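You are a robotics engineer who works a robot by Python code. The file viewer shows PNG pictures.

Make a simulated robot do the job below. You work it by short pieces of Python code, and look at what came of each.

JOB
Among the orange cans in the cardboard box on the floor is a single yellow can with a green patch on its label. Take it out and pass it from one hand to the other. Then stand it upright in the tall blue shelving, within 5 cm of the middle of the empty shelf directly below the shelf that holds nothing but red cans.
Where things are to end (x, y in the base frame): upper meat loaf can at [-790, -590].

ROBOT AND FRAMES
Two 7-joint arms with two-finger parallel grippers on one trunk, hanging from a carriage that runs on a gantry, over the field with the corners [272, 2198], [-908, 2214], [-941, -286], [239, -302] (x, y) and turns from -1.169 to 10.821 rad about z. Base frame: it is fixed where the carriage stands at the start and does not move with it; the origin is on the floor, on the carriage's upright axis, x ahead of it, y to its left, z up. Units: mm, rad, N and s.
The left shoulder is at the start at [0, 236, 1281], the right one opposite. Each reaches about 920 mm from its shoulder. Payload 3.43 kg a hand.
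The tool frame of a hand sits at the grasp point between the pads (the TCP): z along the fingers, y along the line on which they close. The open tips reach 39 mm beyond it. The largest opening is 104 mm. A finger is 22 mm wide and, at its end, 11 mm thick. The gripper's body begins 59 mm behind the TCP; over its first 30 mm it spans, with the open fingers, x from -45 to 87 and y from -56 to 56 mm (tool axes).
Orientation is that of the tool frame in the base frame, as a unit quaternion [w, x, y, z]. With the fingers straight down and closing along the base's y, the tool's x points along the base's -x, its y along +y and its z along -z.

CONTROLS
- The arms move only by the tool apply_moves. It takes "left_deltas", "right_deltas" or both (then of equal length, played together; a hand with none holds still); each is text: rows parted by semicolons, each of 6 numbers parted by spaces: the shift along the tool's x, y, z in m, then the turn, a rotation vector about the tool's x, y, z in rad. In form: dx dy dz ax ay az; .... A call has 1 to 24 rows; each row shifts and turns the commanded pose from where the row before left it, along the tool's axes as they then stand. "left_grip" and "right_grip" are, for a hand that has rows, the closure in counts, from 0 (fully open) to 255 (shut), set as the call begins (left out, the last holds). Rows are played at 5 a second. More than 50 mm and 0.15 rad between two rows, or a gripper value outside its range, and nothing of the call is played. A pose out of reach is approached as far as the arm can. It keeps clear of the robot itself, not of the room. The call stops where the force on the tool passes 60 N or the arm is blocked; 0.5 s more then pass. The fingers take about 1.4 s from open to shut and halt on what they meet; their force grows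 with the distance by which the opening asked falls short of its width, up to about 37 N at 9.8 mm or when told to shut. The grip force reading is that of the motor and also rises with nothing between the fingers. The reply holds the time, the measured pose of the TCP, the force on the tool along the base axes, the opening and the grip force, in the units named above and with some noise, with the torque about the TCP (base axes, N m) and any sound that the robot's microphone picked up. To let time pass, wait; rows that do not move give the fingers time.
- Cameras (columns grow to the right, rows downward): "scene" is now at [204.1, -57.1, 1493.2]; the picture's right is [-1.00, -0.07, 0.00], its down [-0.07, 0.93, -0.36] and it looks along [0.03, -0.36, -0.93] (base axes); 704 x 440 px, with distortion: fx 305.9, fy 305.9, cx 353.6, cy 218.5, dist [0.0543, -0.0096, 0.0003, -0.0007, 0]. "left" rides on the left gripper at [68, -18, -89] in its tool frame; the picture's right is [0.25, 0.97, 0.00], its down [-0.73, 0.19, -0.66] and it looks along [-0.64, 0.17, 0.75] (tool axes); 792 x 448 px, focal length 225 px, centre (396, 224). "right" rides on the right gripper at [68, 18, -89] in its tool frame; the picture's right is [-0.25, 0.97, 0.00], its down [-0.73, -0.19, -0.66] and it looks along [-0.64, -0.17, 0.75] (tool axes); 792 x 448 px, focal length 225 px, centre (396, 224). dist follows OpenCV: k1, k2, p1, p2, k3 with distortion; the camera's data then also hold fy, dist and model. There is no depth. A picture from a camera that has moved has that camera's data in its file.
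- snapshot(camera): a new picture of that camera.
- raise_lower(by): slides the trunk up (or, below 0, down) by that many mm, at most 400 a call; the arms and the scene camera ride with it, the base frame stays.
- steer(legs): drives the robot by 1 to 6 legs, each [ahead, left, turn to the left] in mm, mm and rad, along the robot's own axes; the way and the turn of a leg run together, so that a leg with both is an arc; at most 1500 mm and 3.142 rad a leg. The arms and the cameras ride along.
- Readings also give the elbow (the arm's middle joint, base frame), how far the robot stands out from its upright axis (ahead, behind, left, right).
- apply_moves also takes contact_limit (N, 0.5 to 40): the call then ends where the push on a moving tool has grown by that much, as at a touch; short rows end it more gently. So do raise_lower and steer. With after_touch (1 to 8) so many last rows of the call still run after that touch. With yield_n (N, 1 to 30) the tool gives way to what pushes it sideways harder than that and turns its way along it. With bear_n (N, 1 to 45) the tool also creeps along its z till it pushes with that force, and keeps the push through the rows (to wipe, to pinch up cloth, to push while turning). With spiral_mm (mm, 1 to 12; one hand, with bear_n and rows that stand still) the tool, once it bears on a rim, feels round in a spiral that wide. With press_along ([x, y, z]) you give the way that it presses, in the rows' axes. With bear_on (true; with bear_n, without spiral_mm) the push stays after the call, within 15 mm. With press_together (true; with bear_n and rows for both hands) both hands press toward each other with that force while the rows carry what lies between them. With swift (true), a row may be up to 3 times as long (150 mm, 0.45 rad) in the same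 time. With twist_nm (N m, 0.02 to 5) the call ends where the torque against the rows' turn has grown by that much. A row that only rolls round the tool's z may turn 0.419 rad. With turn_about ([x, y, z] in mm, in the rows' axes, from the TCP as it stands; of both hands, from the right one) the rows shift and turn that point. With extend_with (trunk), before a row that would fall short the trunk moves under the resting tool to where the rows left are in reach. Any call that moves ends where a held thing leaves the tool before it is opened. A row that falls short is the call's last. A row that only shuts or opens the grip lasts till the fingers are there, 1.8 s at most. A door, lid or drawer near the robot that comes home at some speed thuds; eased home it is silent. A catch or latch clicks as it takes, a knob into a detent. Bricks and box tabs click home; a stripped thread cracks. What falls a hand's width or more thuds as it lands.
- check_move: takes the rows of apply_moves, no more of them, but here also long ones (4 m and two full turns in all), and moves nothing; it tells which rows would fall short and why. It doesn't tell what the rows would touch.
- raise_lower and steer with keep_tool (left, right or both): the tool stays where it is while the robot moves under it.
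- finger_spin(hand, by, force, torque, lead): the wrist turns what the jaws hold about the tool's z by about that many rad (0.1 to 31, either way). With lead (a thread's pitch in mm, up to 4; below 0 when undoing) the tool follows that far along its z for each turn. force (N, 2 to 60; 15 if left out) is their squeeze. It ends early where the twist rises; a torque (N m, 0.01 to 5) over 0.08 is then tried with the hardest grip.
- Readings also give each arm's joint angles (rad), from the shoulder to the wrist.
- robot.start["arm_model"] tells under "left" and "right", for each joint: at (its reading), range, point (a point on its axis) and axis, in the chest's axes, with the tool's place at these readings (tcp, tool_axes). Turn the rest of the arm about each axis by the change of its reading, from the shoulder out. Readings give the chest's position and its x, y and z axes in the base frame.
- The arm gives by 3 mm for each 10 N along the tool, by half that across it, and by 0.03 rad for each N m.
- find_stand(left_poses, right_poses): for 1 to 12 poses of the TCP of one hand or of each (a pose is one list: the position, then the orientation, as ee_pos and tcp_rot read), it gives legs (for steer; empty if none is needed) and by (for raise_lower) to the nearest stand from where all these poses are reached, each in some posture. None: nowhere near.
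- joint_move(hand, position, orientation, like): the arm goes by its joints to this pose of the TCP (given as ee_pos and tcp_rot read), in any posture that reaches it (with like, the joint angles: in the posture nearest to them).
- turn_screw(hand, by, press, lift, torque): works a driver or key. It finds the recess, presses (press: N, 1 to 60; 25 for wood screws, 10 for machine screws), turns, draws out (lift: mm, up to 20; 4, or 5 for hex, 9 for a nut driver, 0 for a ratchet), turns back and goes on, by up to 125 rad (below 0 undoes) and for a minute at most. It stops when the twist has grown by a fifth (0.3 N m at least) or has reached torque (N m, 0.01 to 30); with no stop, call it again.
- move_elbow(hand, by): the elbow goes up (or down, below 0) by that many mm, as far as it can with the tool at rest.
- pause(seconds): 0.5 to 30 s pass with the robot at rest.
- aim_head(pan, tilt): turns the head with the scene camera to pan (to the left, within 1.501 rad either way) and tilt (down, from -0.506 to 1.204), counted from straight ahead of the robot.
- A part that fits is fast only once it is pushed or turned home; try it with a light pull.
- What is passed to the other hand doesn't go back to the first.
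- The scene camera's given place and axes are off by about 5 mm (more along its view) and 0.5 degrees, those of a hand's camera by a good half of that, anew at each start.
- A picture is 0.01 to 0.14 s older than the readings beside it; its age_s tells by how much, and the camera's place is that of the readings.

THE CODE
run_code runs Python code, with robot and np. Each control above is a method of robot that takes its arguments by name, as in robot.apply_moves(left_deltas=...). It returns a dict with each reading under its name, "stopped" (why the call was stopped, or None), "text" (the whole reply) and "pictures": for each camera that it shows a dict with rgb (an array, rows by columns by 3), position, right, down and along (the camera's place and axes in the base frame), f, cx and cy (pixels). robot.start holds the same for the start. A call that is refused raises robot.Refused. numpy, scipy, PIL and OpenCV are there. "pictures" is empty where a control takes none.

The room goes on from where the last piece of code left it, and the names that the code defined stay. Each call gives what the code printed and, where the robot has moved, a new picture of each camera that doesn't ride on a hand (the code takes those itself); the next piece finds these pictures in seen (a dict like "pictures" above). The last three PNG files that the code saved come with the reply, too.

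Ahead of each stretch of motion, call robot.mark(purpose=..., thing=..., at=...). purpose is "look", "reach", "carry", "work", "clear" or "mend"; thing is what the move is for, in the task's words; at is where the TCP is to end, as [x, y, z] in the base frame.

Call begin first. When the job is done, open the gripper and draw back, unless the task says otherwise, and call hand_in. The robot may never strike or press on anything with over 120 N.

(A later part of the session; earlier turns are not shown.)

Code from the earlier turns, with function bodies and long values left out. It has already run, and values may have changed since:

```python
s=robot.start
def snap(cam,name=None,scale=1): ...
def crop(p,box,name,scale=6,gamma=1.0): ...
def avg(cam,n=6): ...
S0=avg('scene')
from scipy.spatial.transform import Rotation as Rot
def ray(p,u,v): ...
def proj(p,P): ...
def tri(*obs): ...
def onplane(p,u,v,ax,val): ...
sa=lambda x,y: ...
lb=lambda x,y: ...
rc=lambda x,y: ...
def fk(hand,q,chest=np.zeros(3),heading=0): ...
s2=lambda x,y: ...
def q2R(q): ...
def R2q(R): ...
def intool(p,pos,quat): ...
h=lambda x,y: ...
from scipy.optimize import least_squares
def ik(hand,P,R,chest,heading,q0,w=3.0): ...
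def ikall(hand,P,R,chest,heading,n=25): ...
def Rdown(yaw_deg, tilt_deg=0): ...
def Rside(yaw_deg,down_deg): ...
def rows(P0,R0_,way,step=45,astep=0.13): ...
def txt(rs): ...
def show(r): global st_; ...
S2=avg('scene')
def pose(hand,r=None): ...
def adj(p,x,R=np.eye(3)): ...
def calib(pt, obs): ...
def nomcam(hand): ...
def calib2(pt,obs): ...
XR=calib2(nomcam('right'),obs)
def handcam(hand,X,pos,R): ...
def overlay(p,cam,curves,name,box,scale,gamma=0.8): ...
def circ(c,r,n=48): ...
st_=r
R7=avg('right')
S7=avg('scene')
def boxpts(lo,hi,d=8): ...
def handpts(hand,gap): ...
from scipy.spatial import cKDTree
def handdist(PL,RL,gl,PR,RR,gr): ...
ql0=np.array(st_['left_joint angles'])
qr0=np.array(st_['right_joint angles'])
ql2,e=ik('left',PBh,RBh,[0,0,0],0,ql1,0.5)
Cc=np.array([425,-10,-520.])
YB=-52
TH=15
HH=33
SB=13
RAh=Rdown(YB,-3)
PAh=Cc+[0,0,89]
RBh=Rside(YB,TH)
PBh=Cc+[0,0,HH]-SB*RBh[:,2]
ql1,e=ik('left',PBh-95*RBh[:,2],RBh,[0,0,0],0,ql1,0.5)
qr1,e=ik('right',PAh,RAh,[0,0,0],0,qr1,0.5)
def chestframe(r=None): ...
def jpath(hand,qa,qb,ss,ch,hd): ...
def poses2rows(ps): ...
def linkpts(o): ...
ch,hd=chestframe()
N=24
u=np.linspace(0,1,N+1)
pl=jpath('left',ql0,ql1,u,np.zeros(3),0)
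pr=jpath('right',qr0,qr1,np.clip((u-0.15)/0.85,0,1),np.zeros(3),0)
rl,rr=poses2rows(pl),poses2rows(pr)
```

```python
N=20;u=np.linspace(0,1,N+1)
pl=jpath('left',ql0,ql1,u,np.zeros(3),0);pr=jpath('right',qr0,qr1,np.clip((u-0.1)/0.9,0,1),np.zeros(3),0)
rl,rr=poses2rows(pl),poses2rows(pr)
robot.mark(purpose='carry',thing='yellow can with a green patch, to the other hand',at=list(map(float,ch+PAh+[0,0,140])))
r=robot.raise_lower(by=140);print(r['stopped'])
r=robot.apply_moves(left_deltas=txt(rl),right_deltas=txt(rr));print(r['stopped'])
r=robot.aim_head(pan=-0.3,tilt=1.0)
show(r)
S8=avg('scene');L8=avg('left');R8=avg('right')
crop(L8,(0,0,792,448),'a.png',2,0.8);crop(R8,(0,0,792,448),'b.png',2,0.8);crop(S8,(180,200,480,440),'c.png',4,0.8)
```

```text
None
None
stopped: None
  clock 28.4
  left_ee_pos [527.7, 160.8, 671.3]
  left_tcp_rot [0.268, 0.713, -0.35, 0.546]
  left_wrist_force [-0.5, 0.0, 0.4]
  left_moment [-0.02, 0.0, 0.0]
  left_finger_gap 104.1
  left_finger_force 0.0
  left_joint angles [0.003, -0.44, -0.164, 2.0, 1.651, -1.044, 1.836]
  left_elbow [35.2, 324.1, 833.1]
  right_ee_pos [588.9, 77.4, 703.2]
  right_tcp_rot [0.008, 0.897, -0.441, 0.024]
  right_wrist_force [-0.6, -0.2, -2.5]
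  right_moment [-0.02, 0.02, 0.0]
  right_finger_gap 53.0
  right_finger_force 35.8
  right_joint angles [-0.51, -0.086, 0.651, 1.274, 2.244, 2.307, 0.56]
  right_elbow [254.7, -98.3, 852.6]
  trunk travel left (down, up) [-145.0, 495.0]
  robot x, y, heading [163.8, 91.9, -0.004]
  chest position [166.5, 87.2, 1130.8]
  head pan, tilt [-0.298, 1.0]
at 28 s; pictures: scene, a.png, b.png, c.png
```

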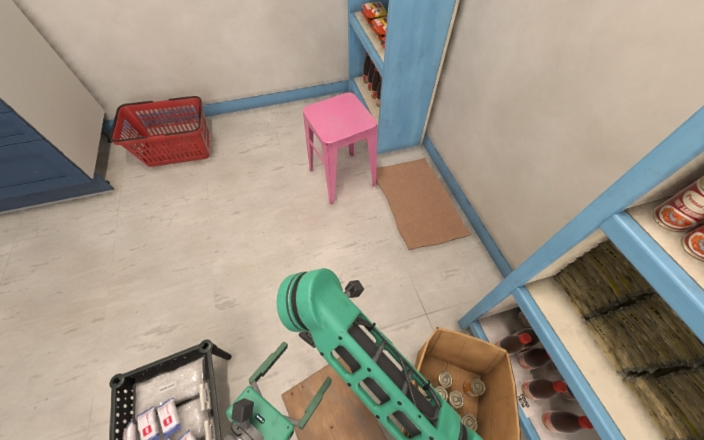

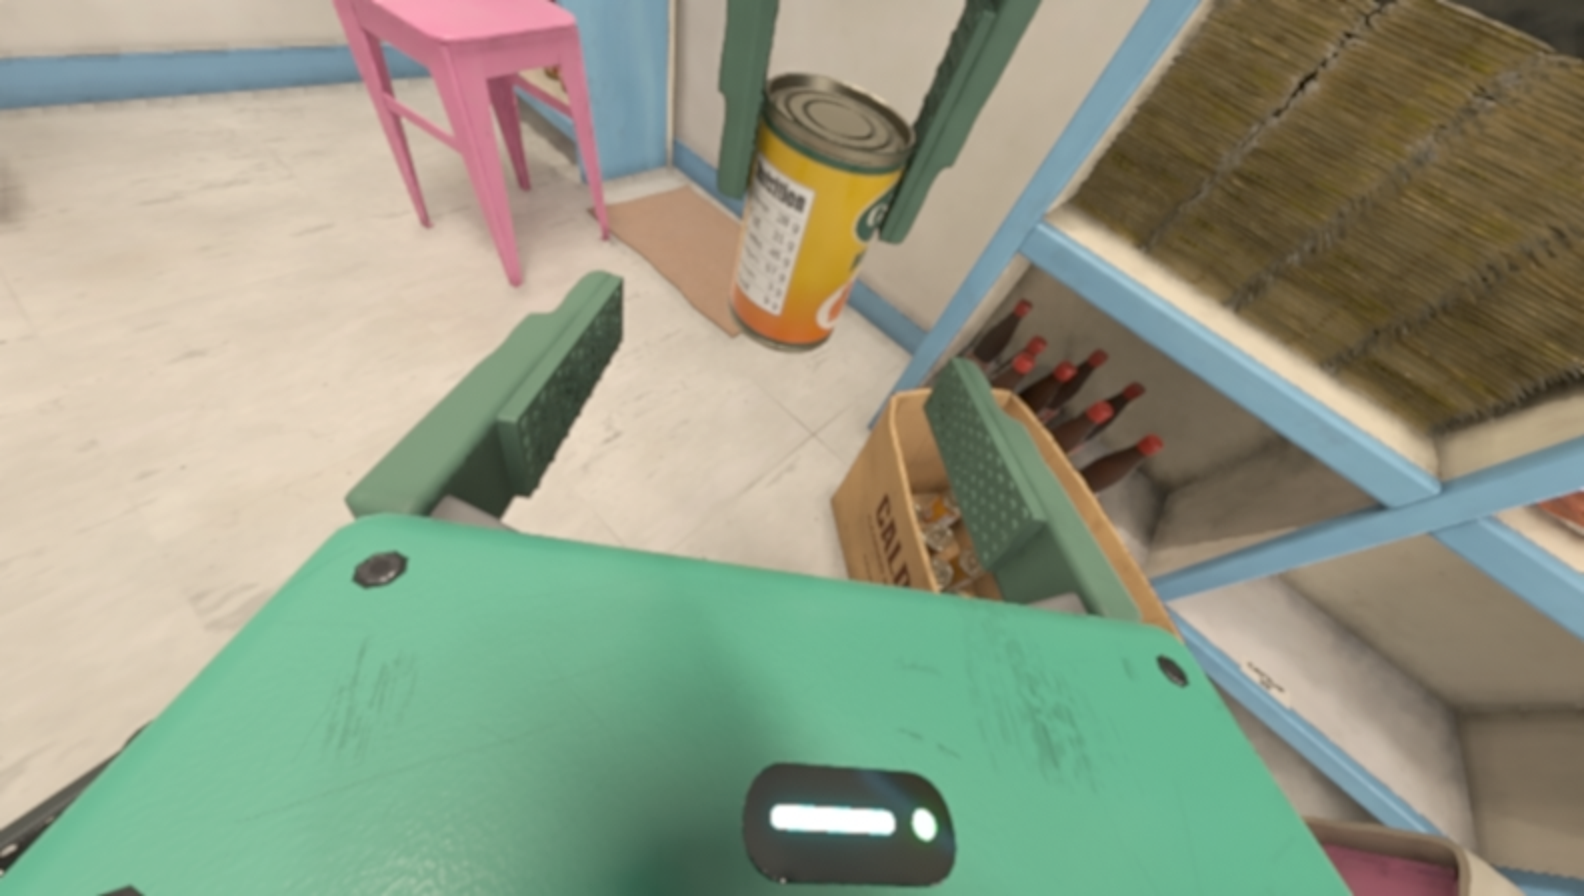

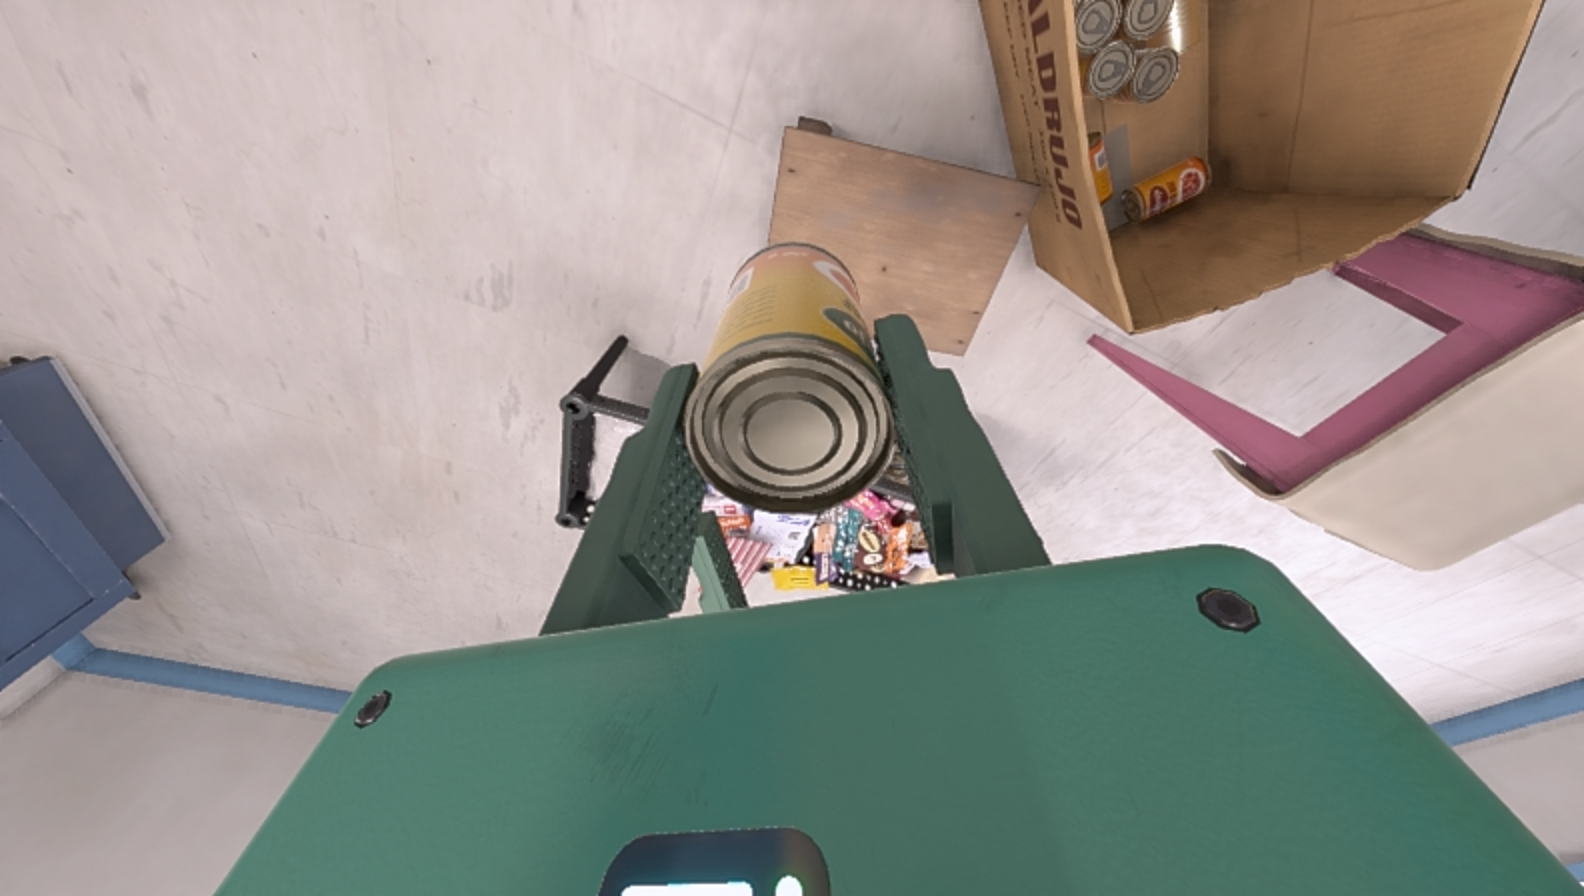

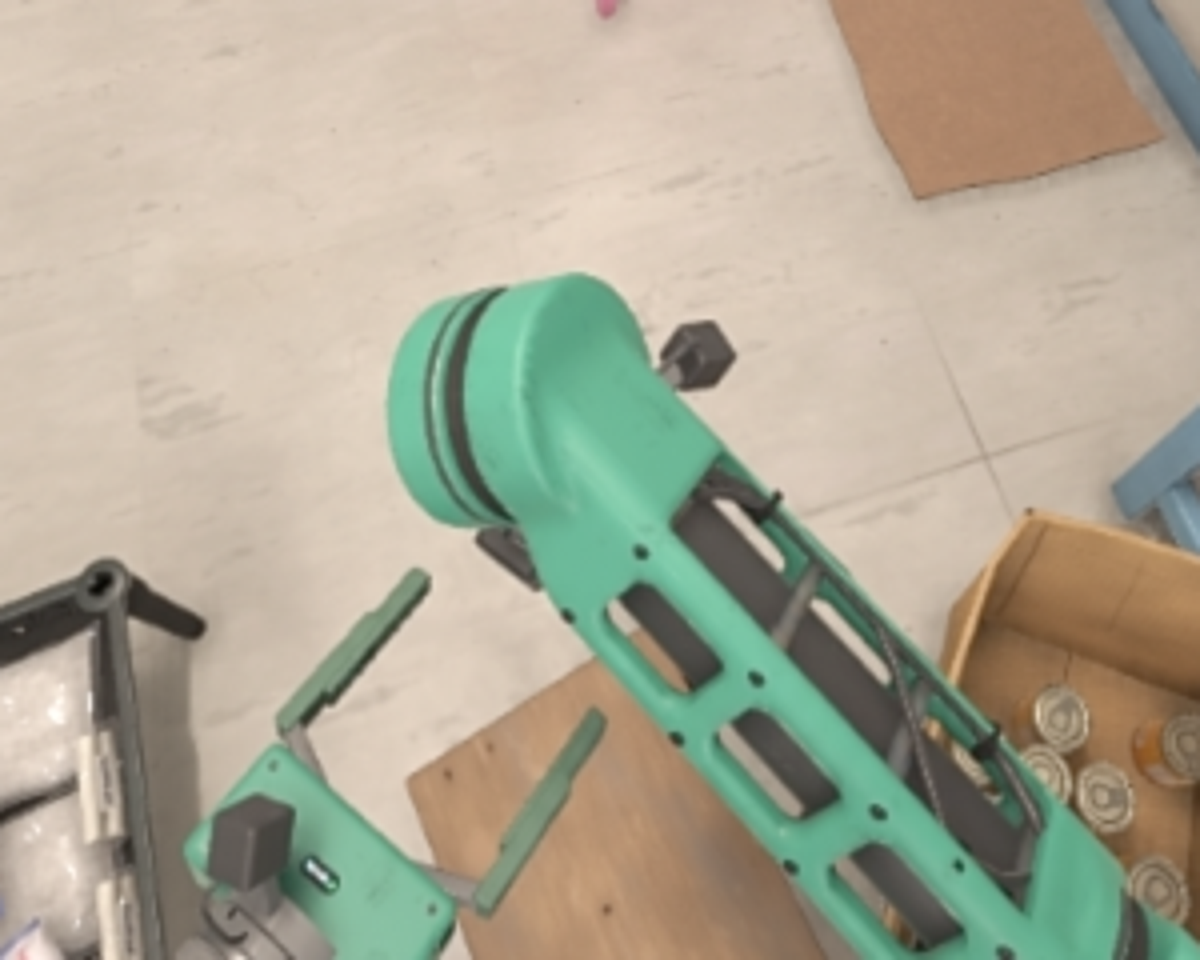

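```python
obsL=[(104.1,-1,1,1,623,278),(104.1,-1,1,0,515,424),(104.1,-1,-1,0,531,495),(104.1,1,1,1,952,358),(104.1,1,-1,1,924,407),(104.1,1,1,0,1036,522),(104.1,1,-1,0,986,571)]
XL=calib2(nomcam('left'),obsL)
PL,RL=pose('left');PR,RR=pose('right')
cl=handcam('left',XL,PL,RL);cr=handcam('right',XR,PR,RR)
print(cl['position'],L8['position'],cr['position'],R8['position'])
top=PR+[0,0,-1]
def fing(P,R,gap):
    tip=39-0.367*(104-gap)/2
    return np.array([[sx*10.5,sy*(gap/2+d),tip] for sx in(-1,1) for sy in(-1,1) for d in(0,4,8)])@R.T+P
overlay(L8,cl,[(circ(top,26.5),(255,0,0)),(circ(top-[0,0,88],26.5),(255,0,0)),(fing(PR,RR,53),(0,0,255))],'a.png',(330,10,500,190),6)
overlay(R8,cr,[(circ(top,26.5),(255,0,0)),(circ(top-[0,0,88],26.5),(255,0,0)),(fing(PR,RR,53),(0,0,255)),(fing(PL,RL,104),(0,0,255))],'b.png',(320,110,490,290),6)
```

```text
[  1.587   0.528  -1.824  -0.002  -0.006  -0.002   9.88   39.051 -28.641   0.063   0.      0.   ] 2.240696830562303
[498.984 226.499 762.16 ] [500.4 226.9 760.3] [613.427  14.648 793.754] [614.2  14.3 795.2]
at 28 s; pictures: a.png, b.png
```

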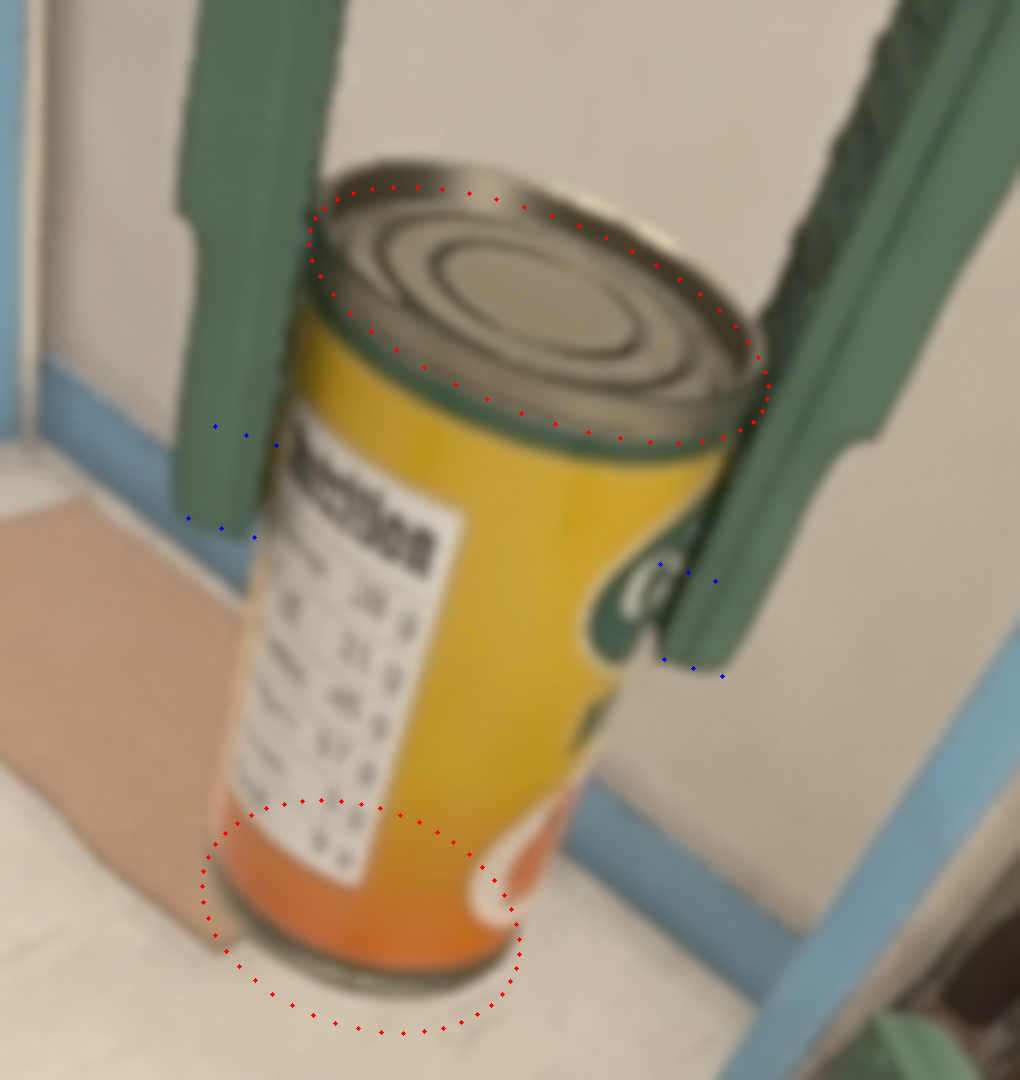

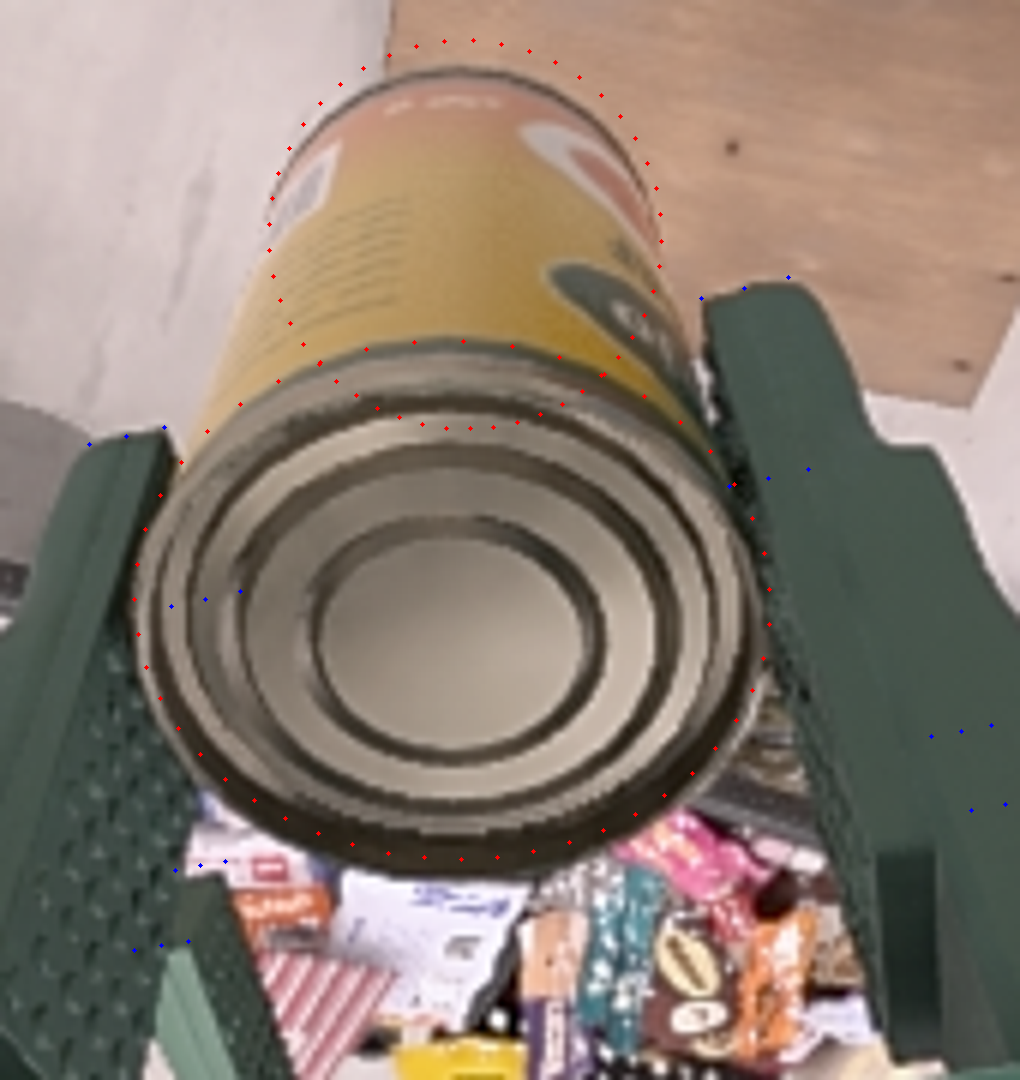

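```python
Ltop=[(335,185),(400,159),(480,168),(600,207),(700,262),(762,335)]
Lbot=[(212,880),(250,945),(320,985),(400,998),(470,982),(510,945)]
Rtop=[(134,620),(180,765),(300,855),(450,881),(600,852),(720,755),(762,630)]
Rbot=[(275,190),(330,112),(400,74),(460,66),(540,82),(620,142)]
def canfit(x,ret=False):
    T=x[:3];ax=Rot.from_rotvec([x[3],x[4],0]).as_matrix();res=[]
    for cam,pts,off,hh in[(cl,Ltop,(330,10),0),(cl,Lbot,(330,10),x[5]),(cr,Rtop,(320,110),0),(cr,Rbot,(320,110),x[5])]:
        c=proj(cam,circ([0,0,-hh],26.3,720)@ax.T+T)
        res+=list(cKDTree(c).query(np.array(pts)/6+off-0.5)[0])
    return np.r_[res,x[3:5]/0.03]
o=least_squares(canfit,np.r_[PR+[0,0,2],0,0,83],diff_step=None,x_scale=[1,1,1,.01,.01,1]);print(o.x[:3]-PR,o.x[3:],np.abs(o.fun).max())
CAN=o.x
St=intool(S0,s['right_ee_pos'],s['right_tcp_rot'])
for n,(x,y),yy in[('blk bottom',(325,680),18),('blk top near',(305,625),18),('blk top far',(318,520),-18),('body bot',(385,840),56),('body bot',(575,850),56),('body top',(372,750),56),('tip',(475,1008),61),('tip',(545,1012),61)]:
    print(n,onplane(St,280+x/10-.5,130+y/10-.5,1,yy))
S8r=intool(S8,st_['right_ee_pos'],st_['right_tcp_rot'])
for x,y in[(475,540),(535,590)]: print([onplane(S8r,180+x/4-.5,200+y/4-.5,2,z) for z in(-85,-115)])
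crop(S8,(215,385,285,440),'a.png',14,0.7);crop(S8,(285,315,335,365),'b.png',14,0.7);crop(S7,(335,185,385,245),'c.png',14,0.7)
```

```text
[-0.092  1.002  1.511] [-0.    -0.007 82.916] 1.501709733863216
blk bottom [-45.2  18.  -90.3]
blk top near [ -46.1   18.  -120.3]
blk top far [ -49.4  -18.  -104.3]
body bot [-27.   56.  -83.6]
body bot [ 18.9  56.  -85.4]
body top [ -24.2   56.  -137.5]
tip [-13.2  61.   22.8]
tip [ 5.9 61.  22.2]
[array([-37.2, -22. , -85. ]), array([ -38.1,  -14.3, -115. ])]
[array([-37.9,  12.6, -85. ]), array([ -38.7,   18.5, -115. ])]
at 28 s; pictures: a.png, b.png, c.png
```

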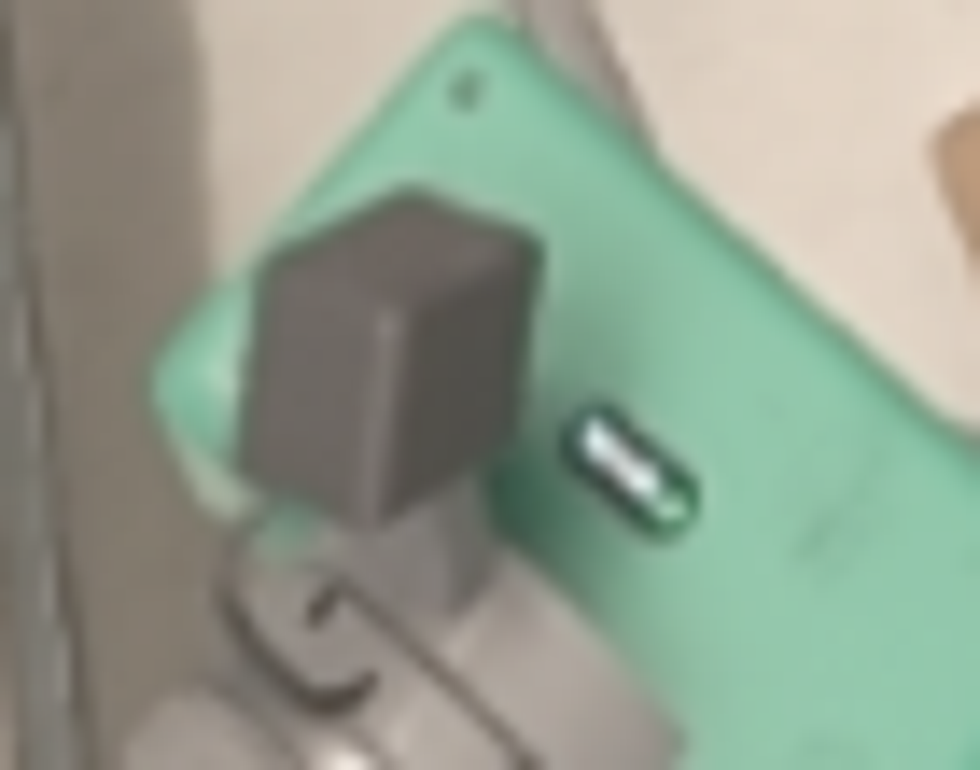

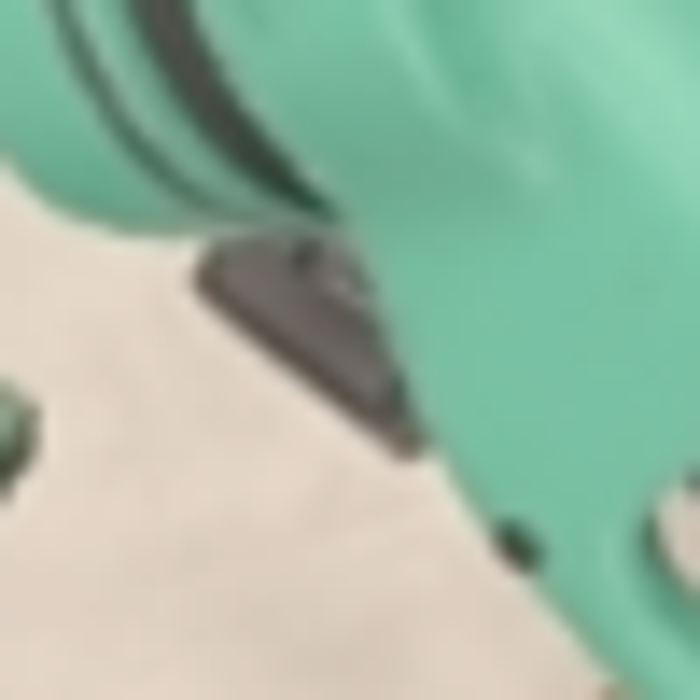

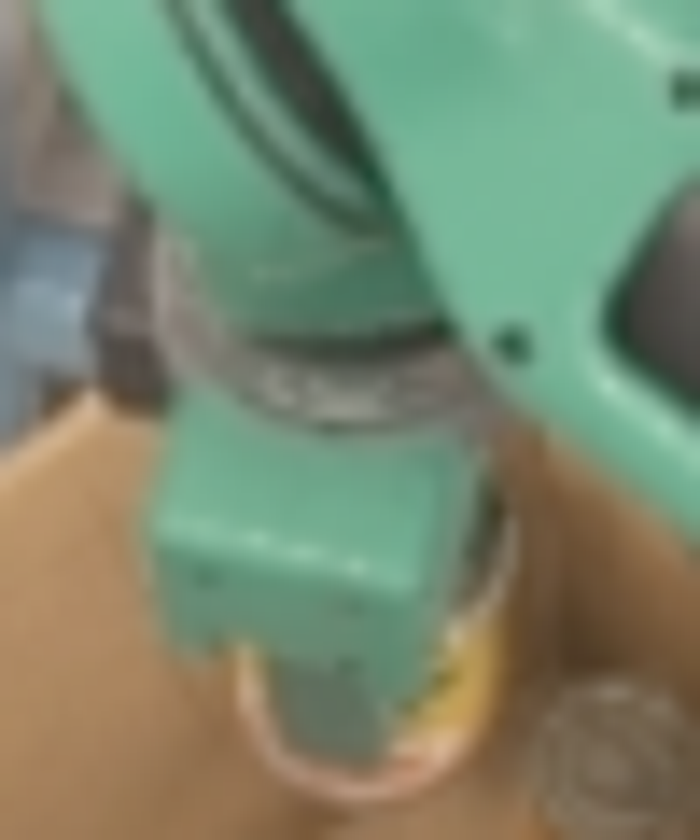

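```python
CB=CAN[:3]-Rot.from_rotvec([CAN[3],CAN[4],0]).apply([0,0,CAN[5]])
TH=18;HH=30;SB=13
RB=Rside(YB-0.25,TH);PB=CB+[0,0,HH]-SB*RB[:,2]
robot.mark(purpose='reach',thing='yellow can, to take it from the other hand',at=list(map(float,PB)))
rs=rows(PL,RL,[(PB-48*RB[:,2],RB)],18)+rows(PB-48*RB[:,2],RB,[(PB,RB)],12)
r=robot.apply_moves(left_deltas=txt(rs),left_grip=47)
show(r);print(PB)
L9=avg('left');R9=avg('right')
crop(L9,(200,0,600,320),'a.png',3,0.8);crop(R9,(250,80,550,330),'b.png',4,0.8)
```

```text
stopped: None
  clock 30.4
  left_ee_pos [583.3, 86.7, 656.0]
  left_tcp_rot [0.258, 0.726, -0.357, 0.529]
  left_wrist_force [0.2, 0.2, -0.2]
  left_moment [-0.01, -0.02, 0.0]
  left_finger_gap 84.8
  left_finger_force 0.1
  left_joint angles [-0.253, -0.257, -0.136, 1.827, 1.436, -0.768, 1.95]
  left_elbow [100.7, 343.1, 811.9]
  right_ee_pos [589.0, 77.4, 703.2]
  right_tcp_rot [0.008, 0.897, -0.441, 0.024]
  right_wrist_force [-0.2, 0.3, -1.5]
  right_moment [-0.05, -0.02, 0.0]
  right_finger_gap 53.0
  right_finger_force 35.8
  right_joint angles [-0.51, -0.086, 0.651, 1.274, 2.244, 2.307, 0.56]
  right_elbow [254.7, -98.3, 852.6]
  left joints allow a turn about the tool's z of [4.887, -1.047]
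  trunk travel left (down, up) [-145.0, 495.0]
  robot x, y, heading [163.8, 91.9, -0.004]
  chest position [166.5, 87.2, 1130.8]
  head pan, tilt [-0.298, 1.0]
[581.841  88.158 655.814]
at 30 s; pictures: scene, a.png, b.png
```

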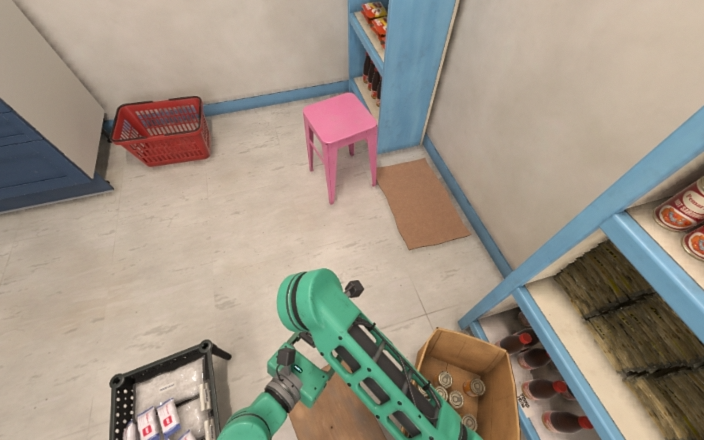

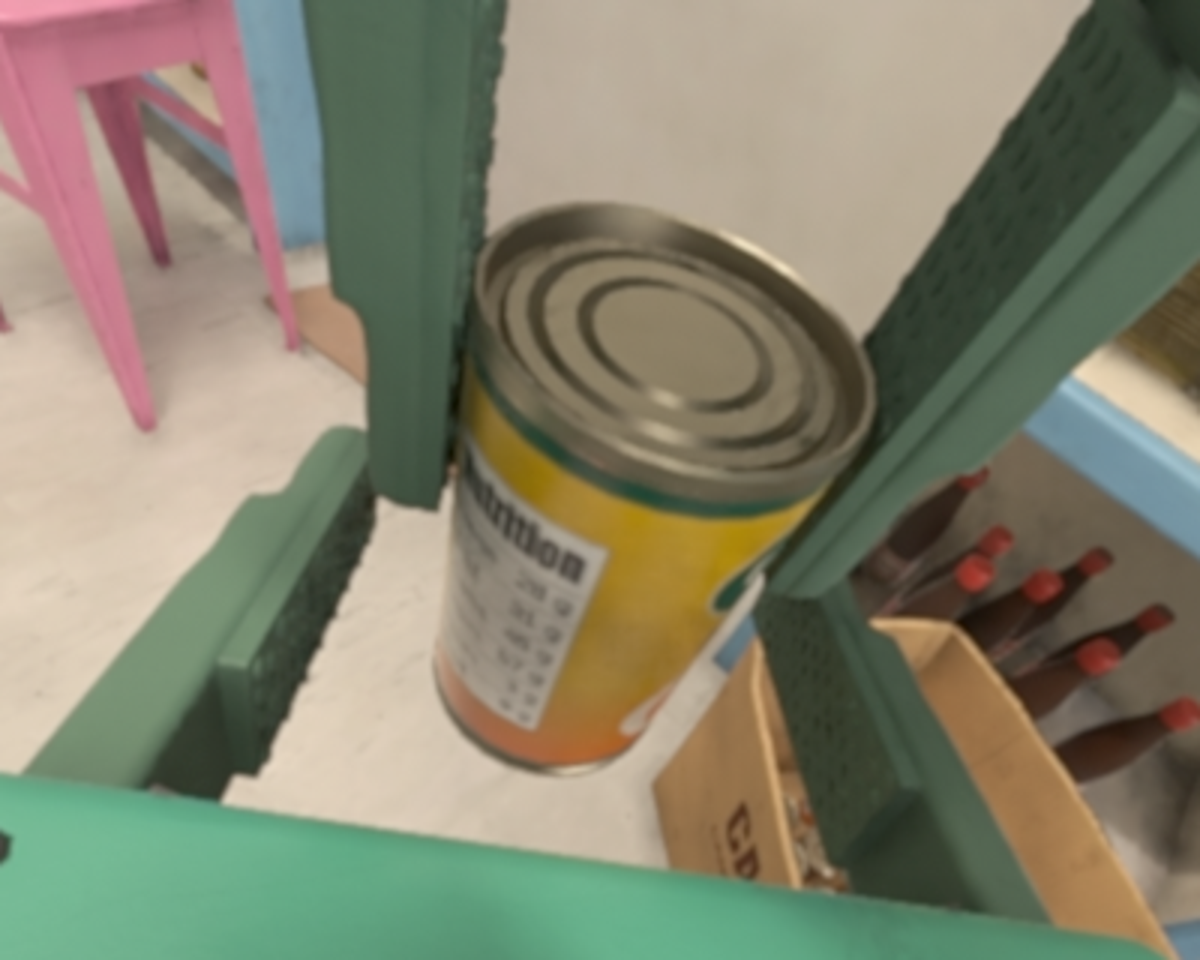

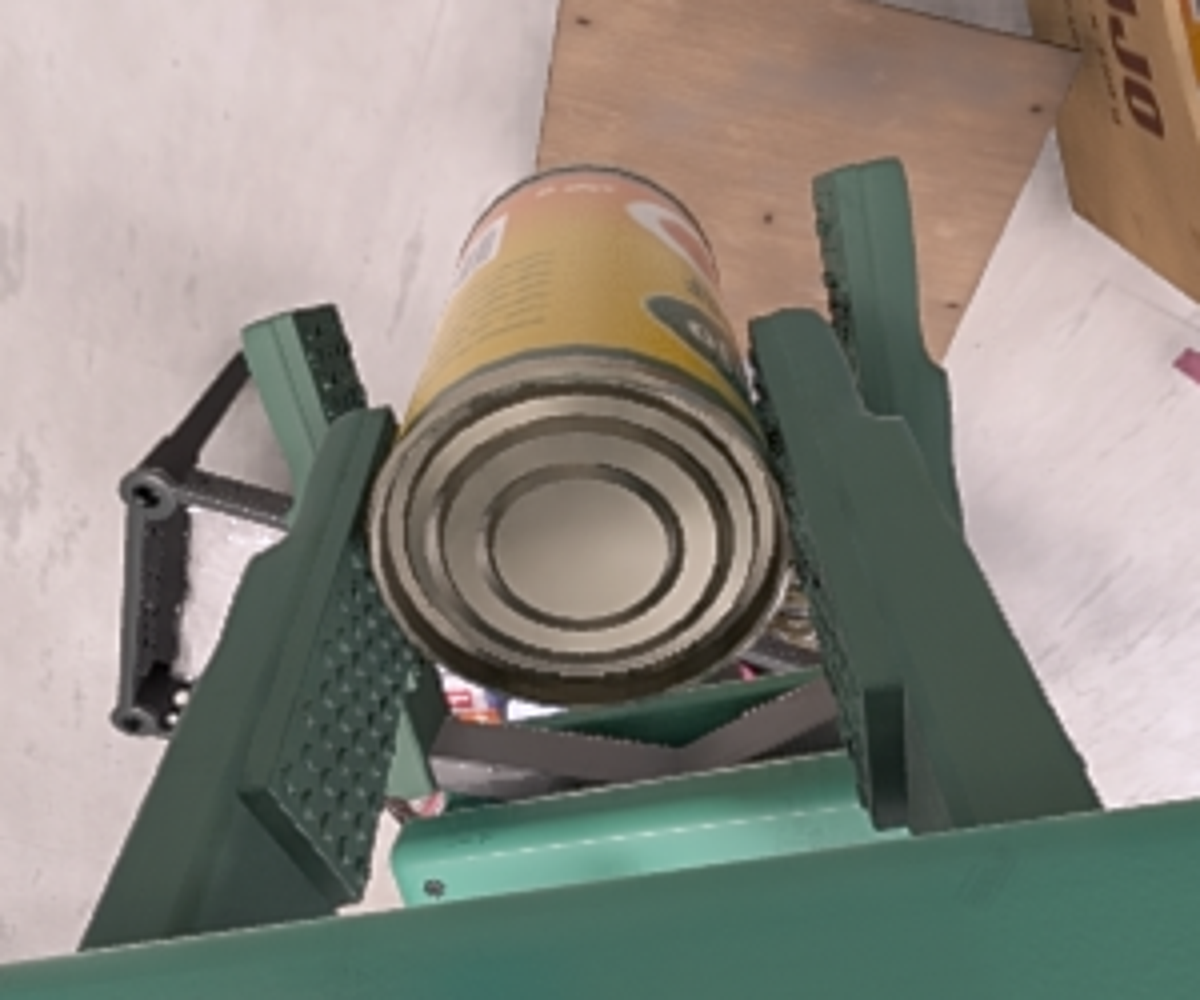

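```python
def brief(r):
    global st_
    st_=r
    print('stopped',r['stopped'])
    for h_ in('left','right'): print(' ',h_,[r[h_+k] for k in('_ee_pos','_tcp_rot','_wrist_force','_finger_gap','_finger_force','_joint angles')])
    print(' ',r['robot x, y, heading'],r['chest position'],r['stands out'],[l for l in r['text'].split('\n') if 'sound' in l or 'heard' in l])
r=robot.apply_moves(left_deltas='0 0 0 0 0 0',left_grip=255);brief(r)
L10=avg('left');R10=avg('right')
crop(L10,(200,0,600,320),'a.png',3,0.8);crop(R10,(250,80,550,330),'b.png',4,0.8)
```

```text
stopped None
  left [[583.2, 86.9, 655.7], [0.257, 0.726, -0.356, 0.529], [0.4, 0.0, -0.9], 52.7, 36.1, [-0.253, -0.257, -0.136, 1.826, 1.436, -0.766, 1.948]]
  right [[588.8, 77.3, 703.2], [0.009, 0.897, -0.441, 0.024], [0.3, -0.8, -1.7], 53.0, 36.0, [-0.51, -0.086, 0.653, 1.272, 2.243, 2.309, 0.559]]
  [163.8, 91.9, -0.004] [166.5, 87.2, 1130.8] [481.0, 133.0, 322.0, 332.0] []
at 32 s; pictures: scene, a.png, b.png
```

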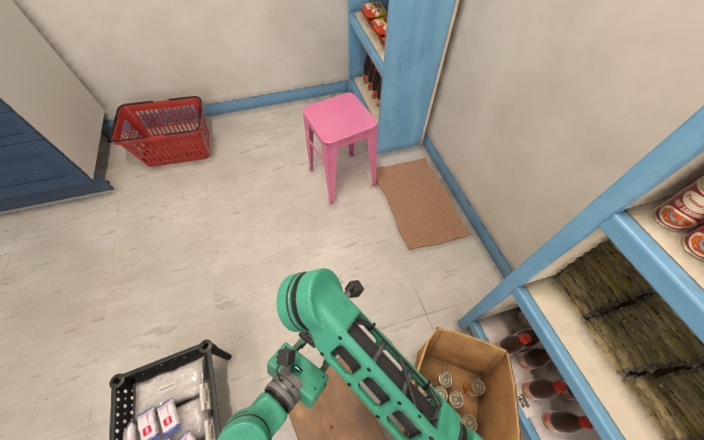

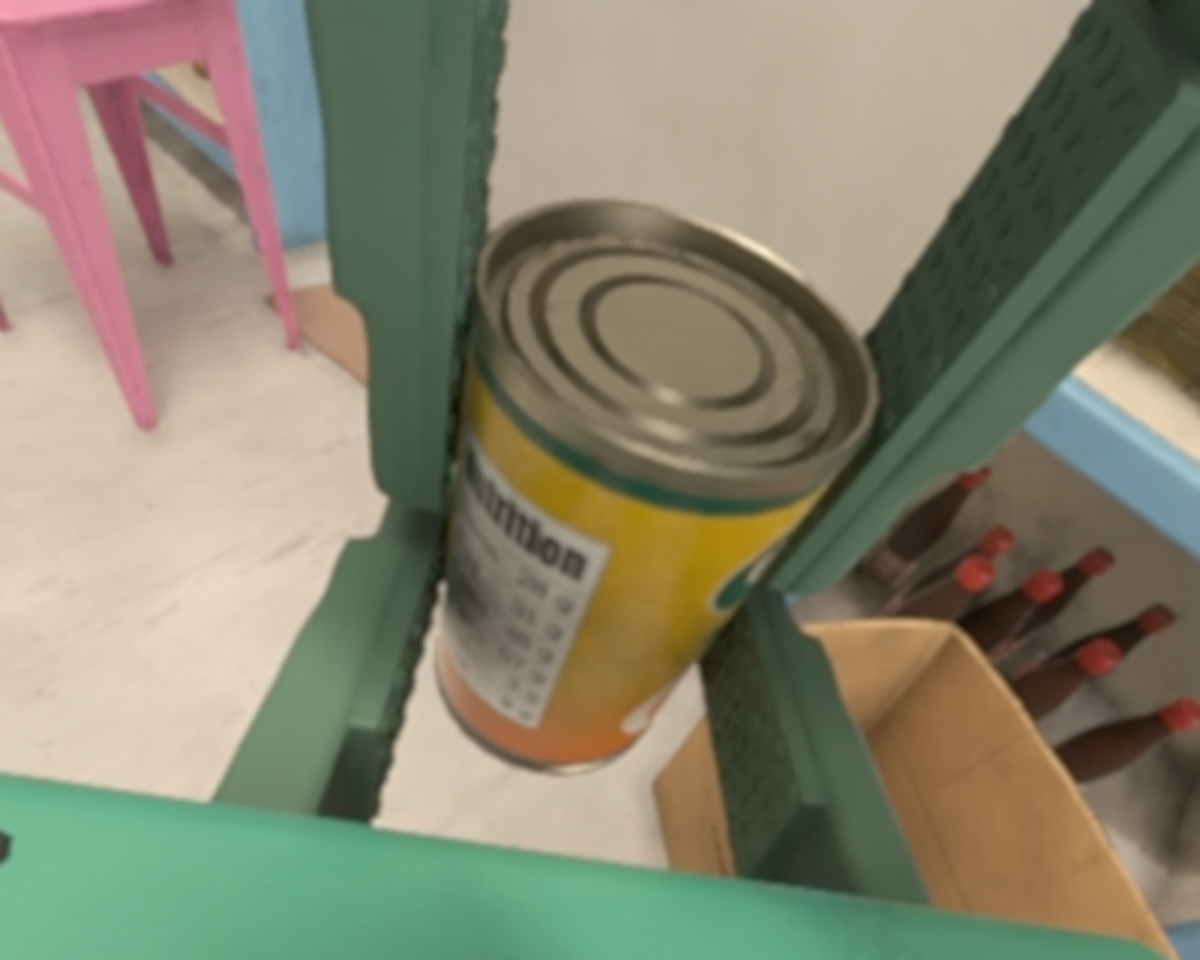

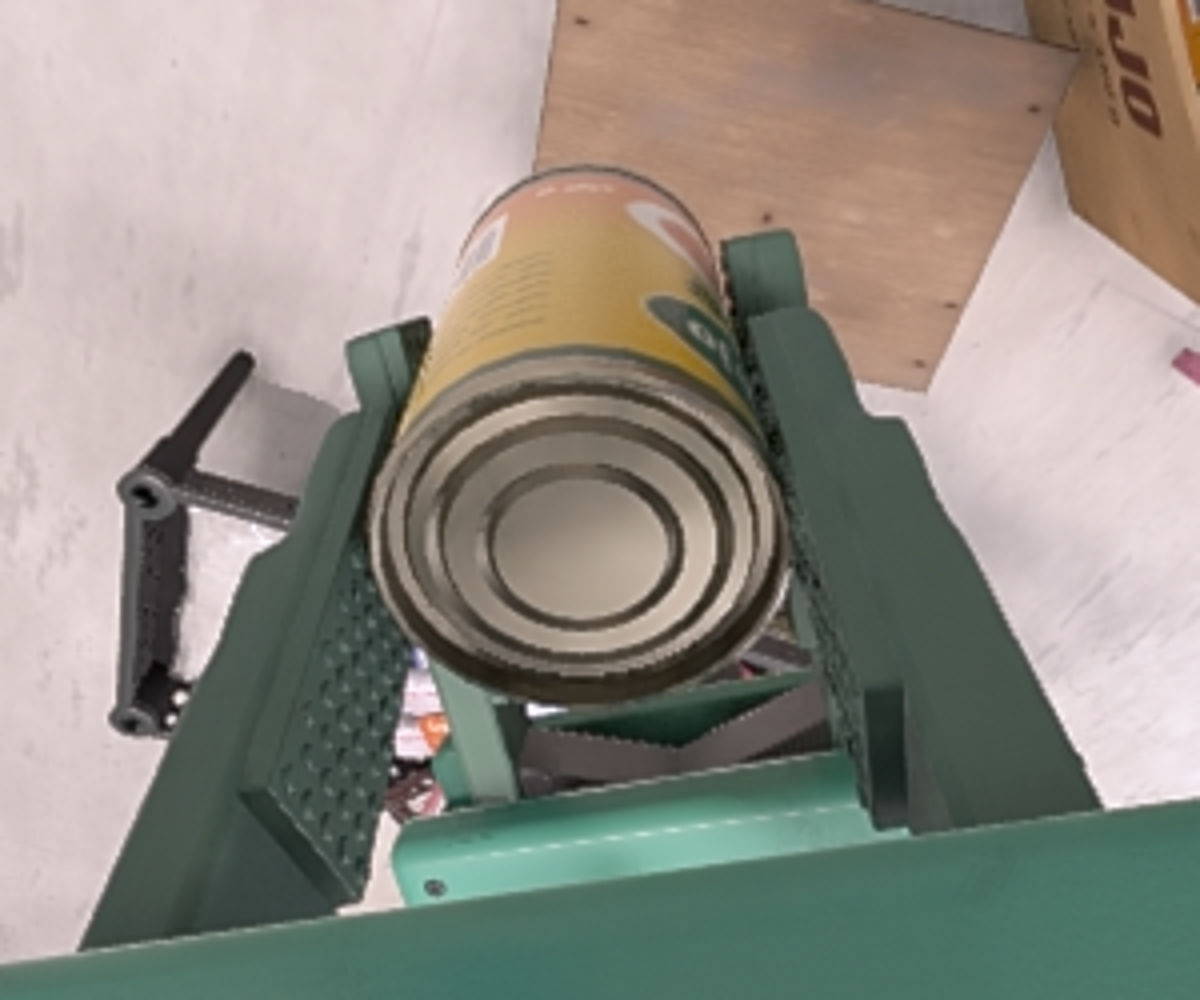

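```python
from scipy.interpolate import CubicSpline
def splinerows(P0,R0_,pts,R1,n,rot_from=0.0,ease=True):
    K=np.vstack([P0]+list(pts));d=np.r_[0,np.cumsum(np.linalg.norm(np.diff(K,axis=0),axis=1))];d/=d[-1]
    cs=CubicSpline(d,K,bc_type='natural');u=np.linspace(0,1,n+1)
    if ease: u=0.5*u+0.5*(3*u**2-2*u**3)
    rv=Rot.from_matrix(R0_.T@R1).as_rotvec()
    ps=[(cs(t),R0_@Rot.from_rotvec(rv*np.clip((t-rot_from)/(1-rot_from),0,1)).as_matrix()) for t in u]
    return poses2rows(ps),ps
PL,RL=pose('left');PR,RR=pose('right');ch,hd=chestframe()
CBt=RL.T@(CB-PL);CAXt=RL.T@Rot.from_rotvec([CAN[3],CAN[4],0]).apply([0,0,1]);print('can bottom in tool',CBt,CAXt)
xh=RR[:,0]*[1,1,0]
rs,ps=splinerows(PR,RR,[PR+30*xh+[0,0,12],PR+62*xh+[0,0,18],ch+[410,-175,-445],ch+[225,-228,-510]],Rdown(-125,0),15,0.25)
canp=np.vstack([circ(CB+[0,0,z],26.5) for z in np.linspace(0,83,15)])
print([(round(handdist(PL,RL,53,p,R,70)),round(cKDTree(canp).query(handpts('right',70)@R.T+p)[0].min())) for p,R in ps])
c=robot.check_move(right_deltas=txt(rs))['text'];print(c,max(np.linalg.norm(x[:3]) for x in rs),max(np.linalg.norm(x[3:]) for x in rs));assert c.startswith('every')
robot.mark(purpose='clear',thing='yellow can, now in the left hand',at=list(map(float,ps[-1][0])))
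r=robot.apply_moves(right_deltas='0 0 0 0 0 0',right_grip=83);brief(r)
assert r['right_finger_gap']>64 and r['left_finger_gap']>48 and r['stopped'] is None
r=robot.apply_moves(right_deltas=txt(rs));brief(r)
L11=avg('left');R11=avg('right')
crop(L11,(200,0,600,320),'a.png',3,0.8);crop(R11,(0,0,792,448),'b.png',1,0.8)
```

```text
can bottom in tool [-29.008   0.451  20.467] [ 0.95   0.002 -0.312]
[(3, 8), (14, 8), (26, 15), (41, 33), (60, 50), (76, 67), (93, 81), (106, 91), (122, 108), (130, 127), (141, 145), (154, 163), (168, 181), (182, 196), (195, 210), (206, 222)]
every row is in reach 0.039128893932965064 0.14083945641278375
stopped None
  left [[580.1, 88.1, 655.8], [0.257, 0.726, -0.356, 0.529], [0.1, 0.3, -0.3], 52.7, 35.8, [-0.253, -0.257, -0.136, 1.826, 1.435, -0.766, 1.95]]
  right [[592.1, 75.0, 704.4], [0.009, 0.897, -0.441, 0.024], [-0.5, 0.2, 0.2], 69.8, 0.1, [-0.508, -0.082, 0.651, 1.271, 2.243, 2.309, 0.559]]
  [163.8, 91.9, -0.004] [166.5, 87.2, 1130.8] [482.0, 133.0, 322.0, 332.0] []
stopped None
  left [[581.3, 87.9, 656.5], [0.257, 0.726, -0.356, 0.529], [-0.1, 0.2, 0.4], 52.7, 35.7, [-0.255, -0.257, -0.136, 1.827, 1.433, -0.764, 1.951]]
  right [[397.2, -144.4, 619.7], [0.0, -0.464, 0.886, -0.001], [-0.8, 0.0, 0.7], 69.8, 0.0, [-0.024, -0.817, 0.41, 2.019, 2.492, 1.97, 1.552]]
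  [163.8, 91.9, -0.004] [166.2, 87.1, 1130.8] [464.0, 202.0, 322.0, 308.0] []
at 37 s; pictures: scene, a.png, b.png
```

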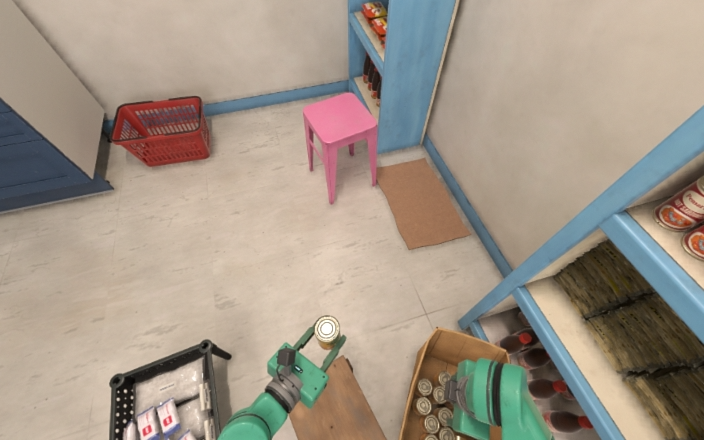

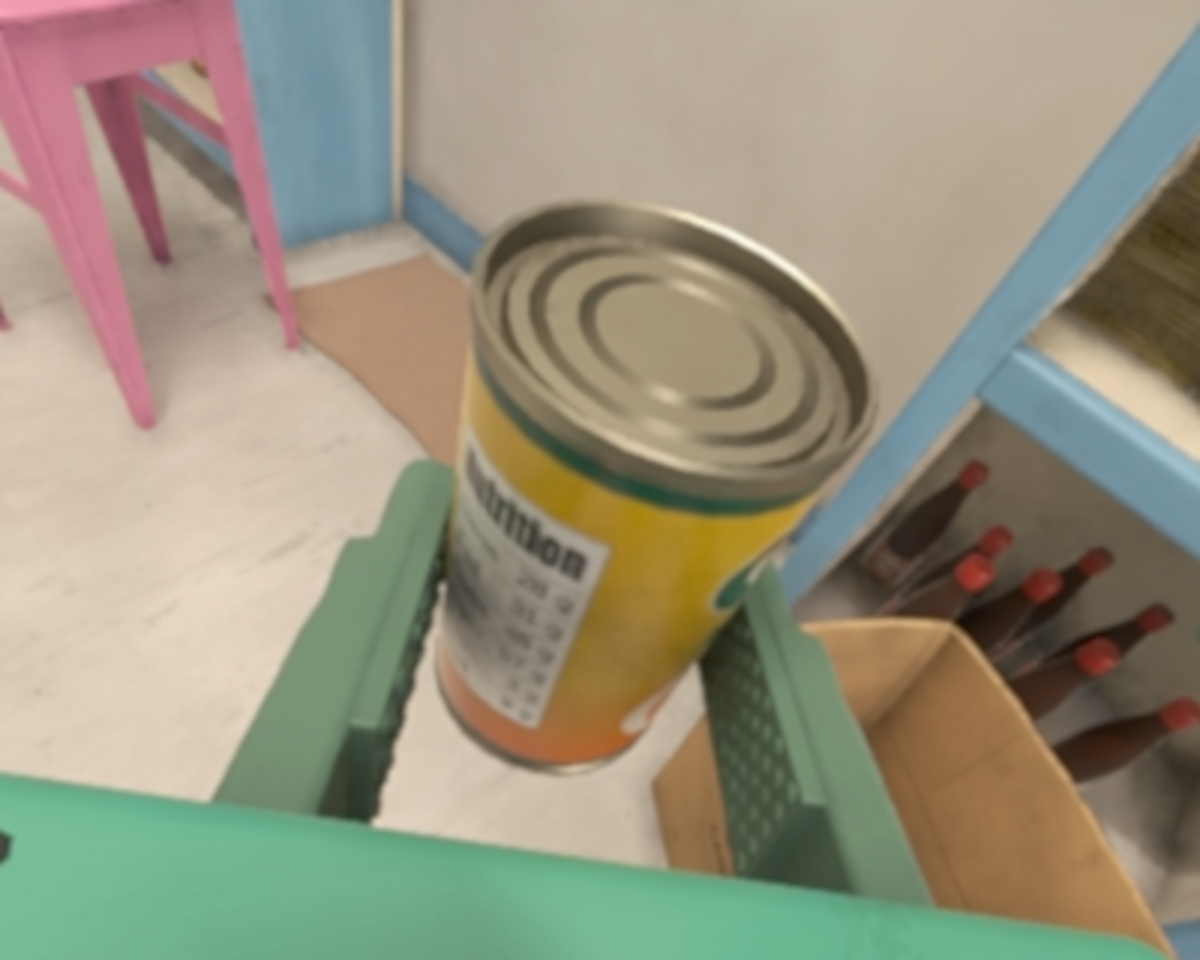

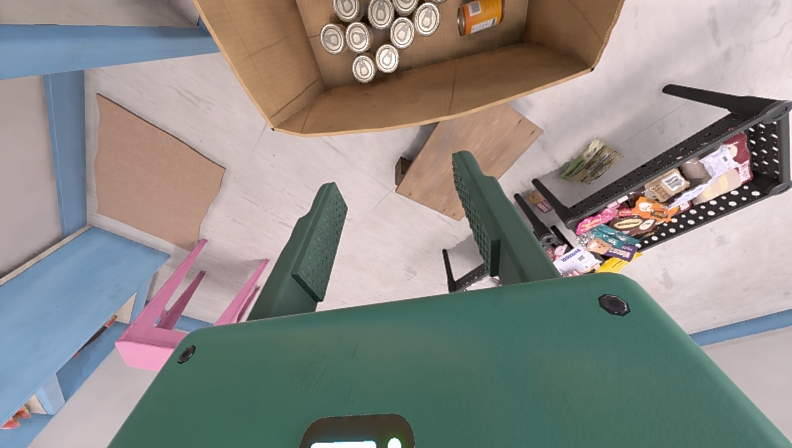

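```python
def leg(cur,tgt):
    th=tgt[2]-cur[2];c,s_=np.cos(cur[2]),np.sin(cur[2])
    d=np.array([[c,s_],[-s_,c]])@(np.array(tgt[:2])-cur[:2])
    V=np.eye(2) if abs(th)<1e-6 else np.array([[np.sin(th),-(1-np.cos(th))],[1-np.cos(th),np.sin(th)]])/th
    a=np.linalg.solve(V,d);return [float(a[0]),float(a[1]),float(th)]
robot.mark(purpose='carry',thing='yellow can, to the empty shelf below the red cans',at=[-785,-579,595])
robot.aim_head(pan=-0.95,tilt=0.55)
lg=leg(st_['robot x, y, heading'],[-400,200,-1.1]);print(lg)
r=robot.steer(legs=[lg]);brief(r)
S12=avg('scene');L12=avg('left')
crop(S12,(0,0,704,440),'a.png',2,0.8);crop(L12,(0,0,792,448),'b.png',2,0.8)
```

```text
[-564.5863190965023, -214.16643293204578, -1.096]
stopped None
  left [[-221.8, -171.3, 656.4], [-0.499, -0.427, 0.687, -0.313], [0.3, 0.0, -0.2], 52.7, 36.1, [-0.255, -0.257, -0.136, 1.827, 1.433, -0.764, 1.951]]
  right [[-509.8, -105.5, 619.9], [-0.001, 0.077, 0.997, -0.001], [0.3, -0.2, 0.1], 69.8, 0.1, [-0.023, -0.815, 0.41, 2.018, 2.492, 1.97, 1.55]]
  [-405.0, 200.7, -1.117] [-402.6, 203.6, 1131.6] [464.0, 201.0, 322.0, 308.0] []
at 42 s; pictures: scene, a.png, b.png
```

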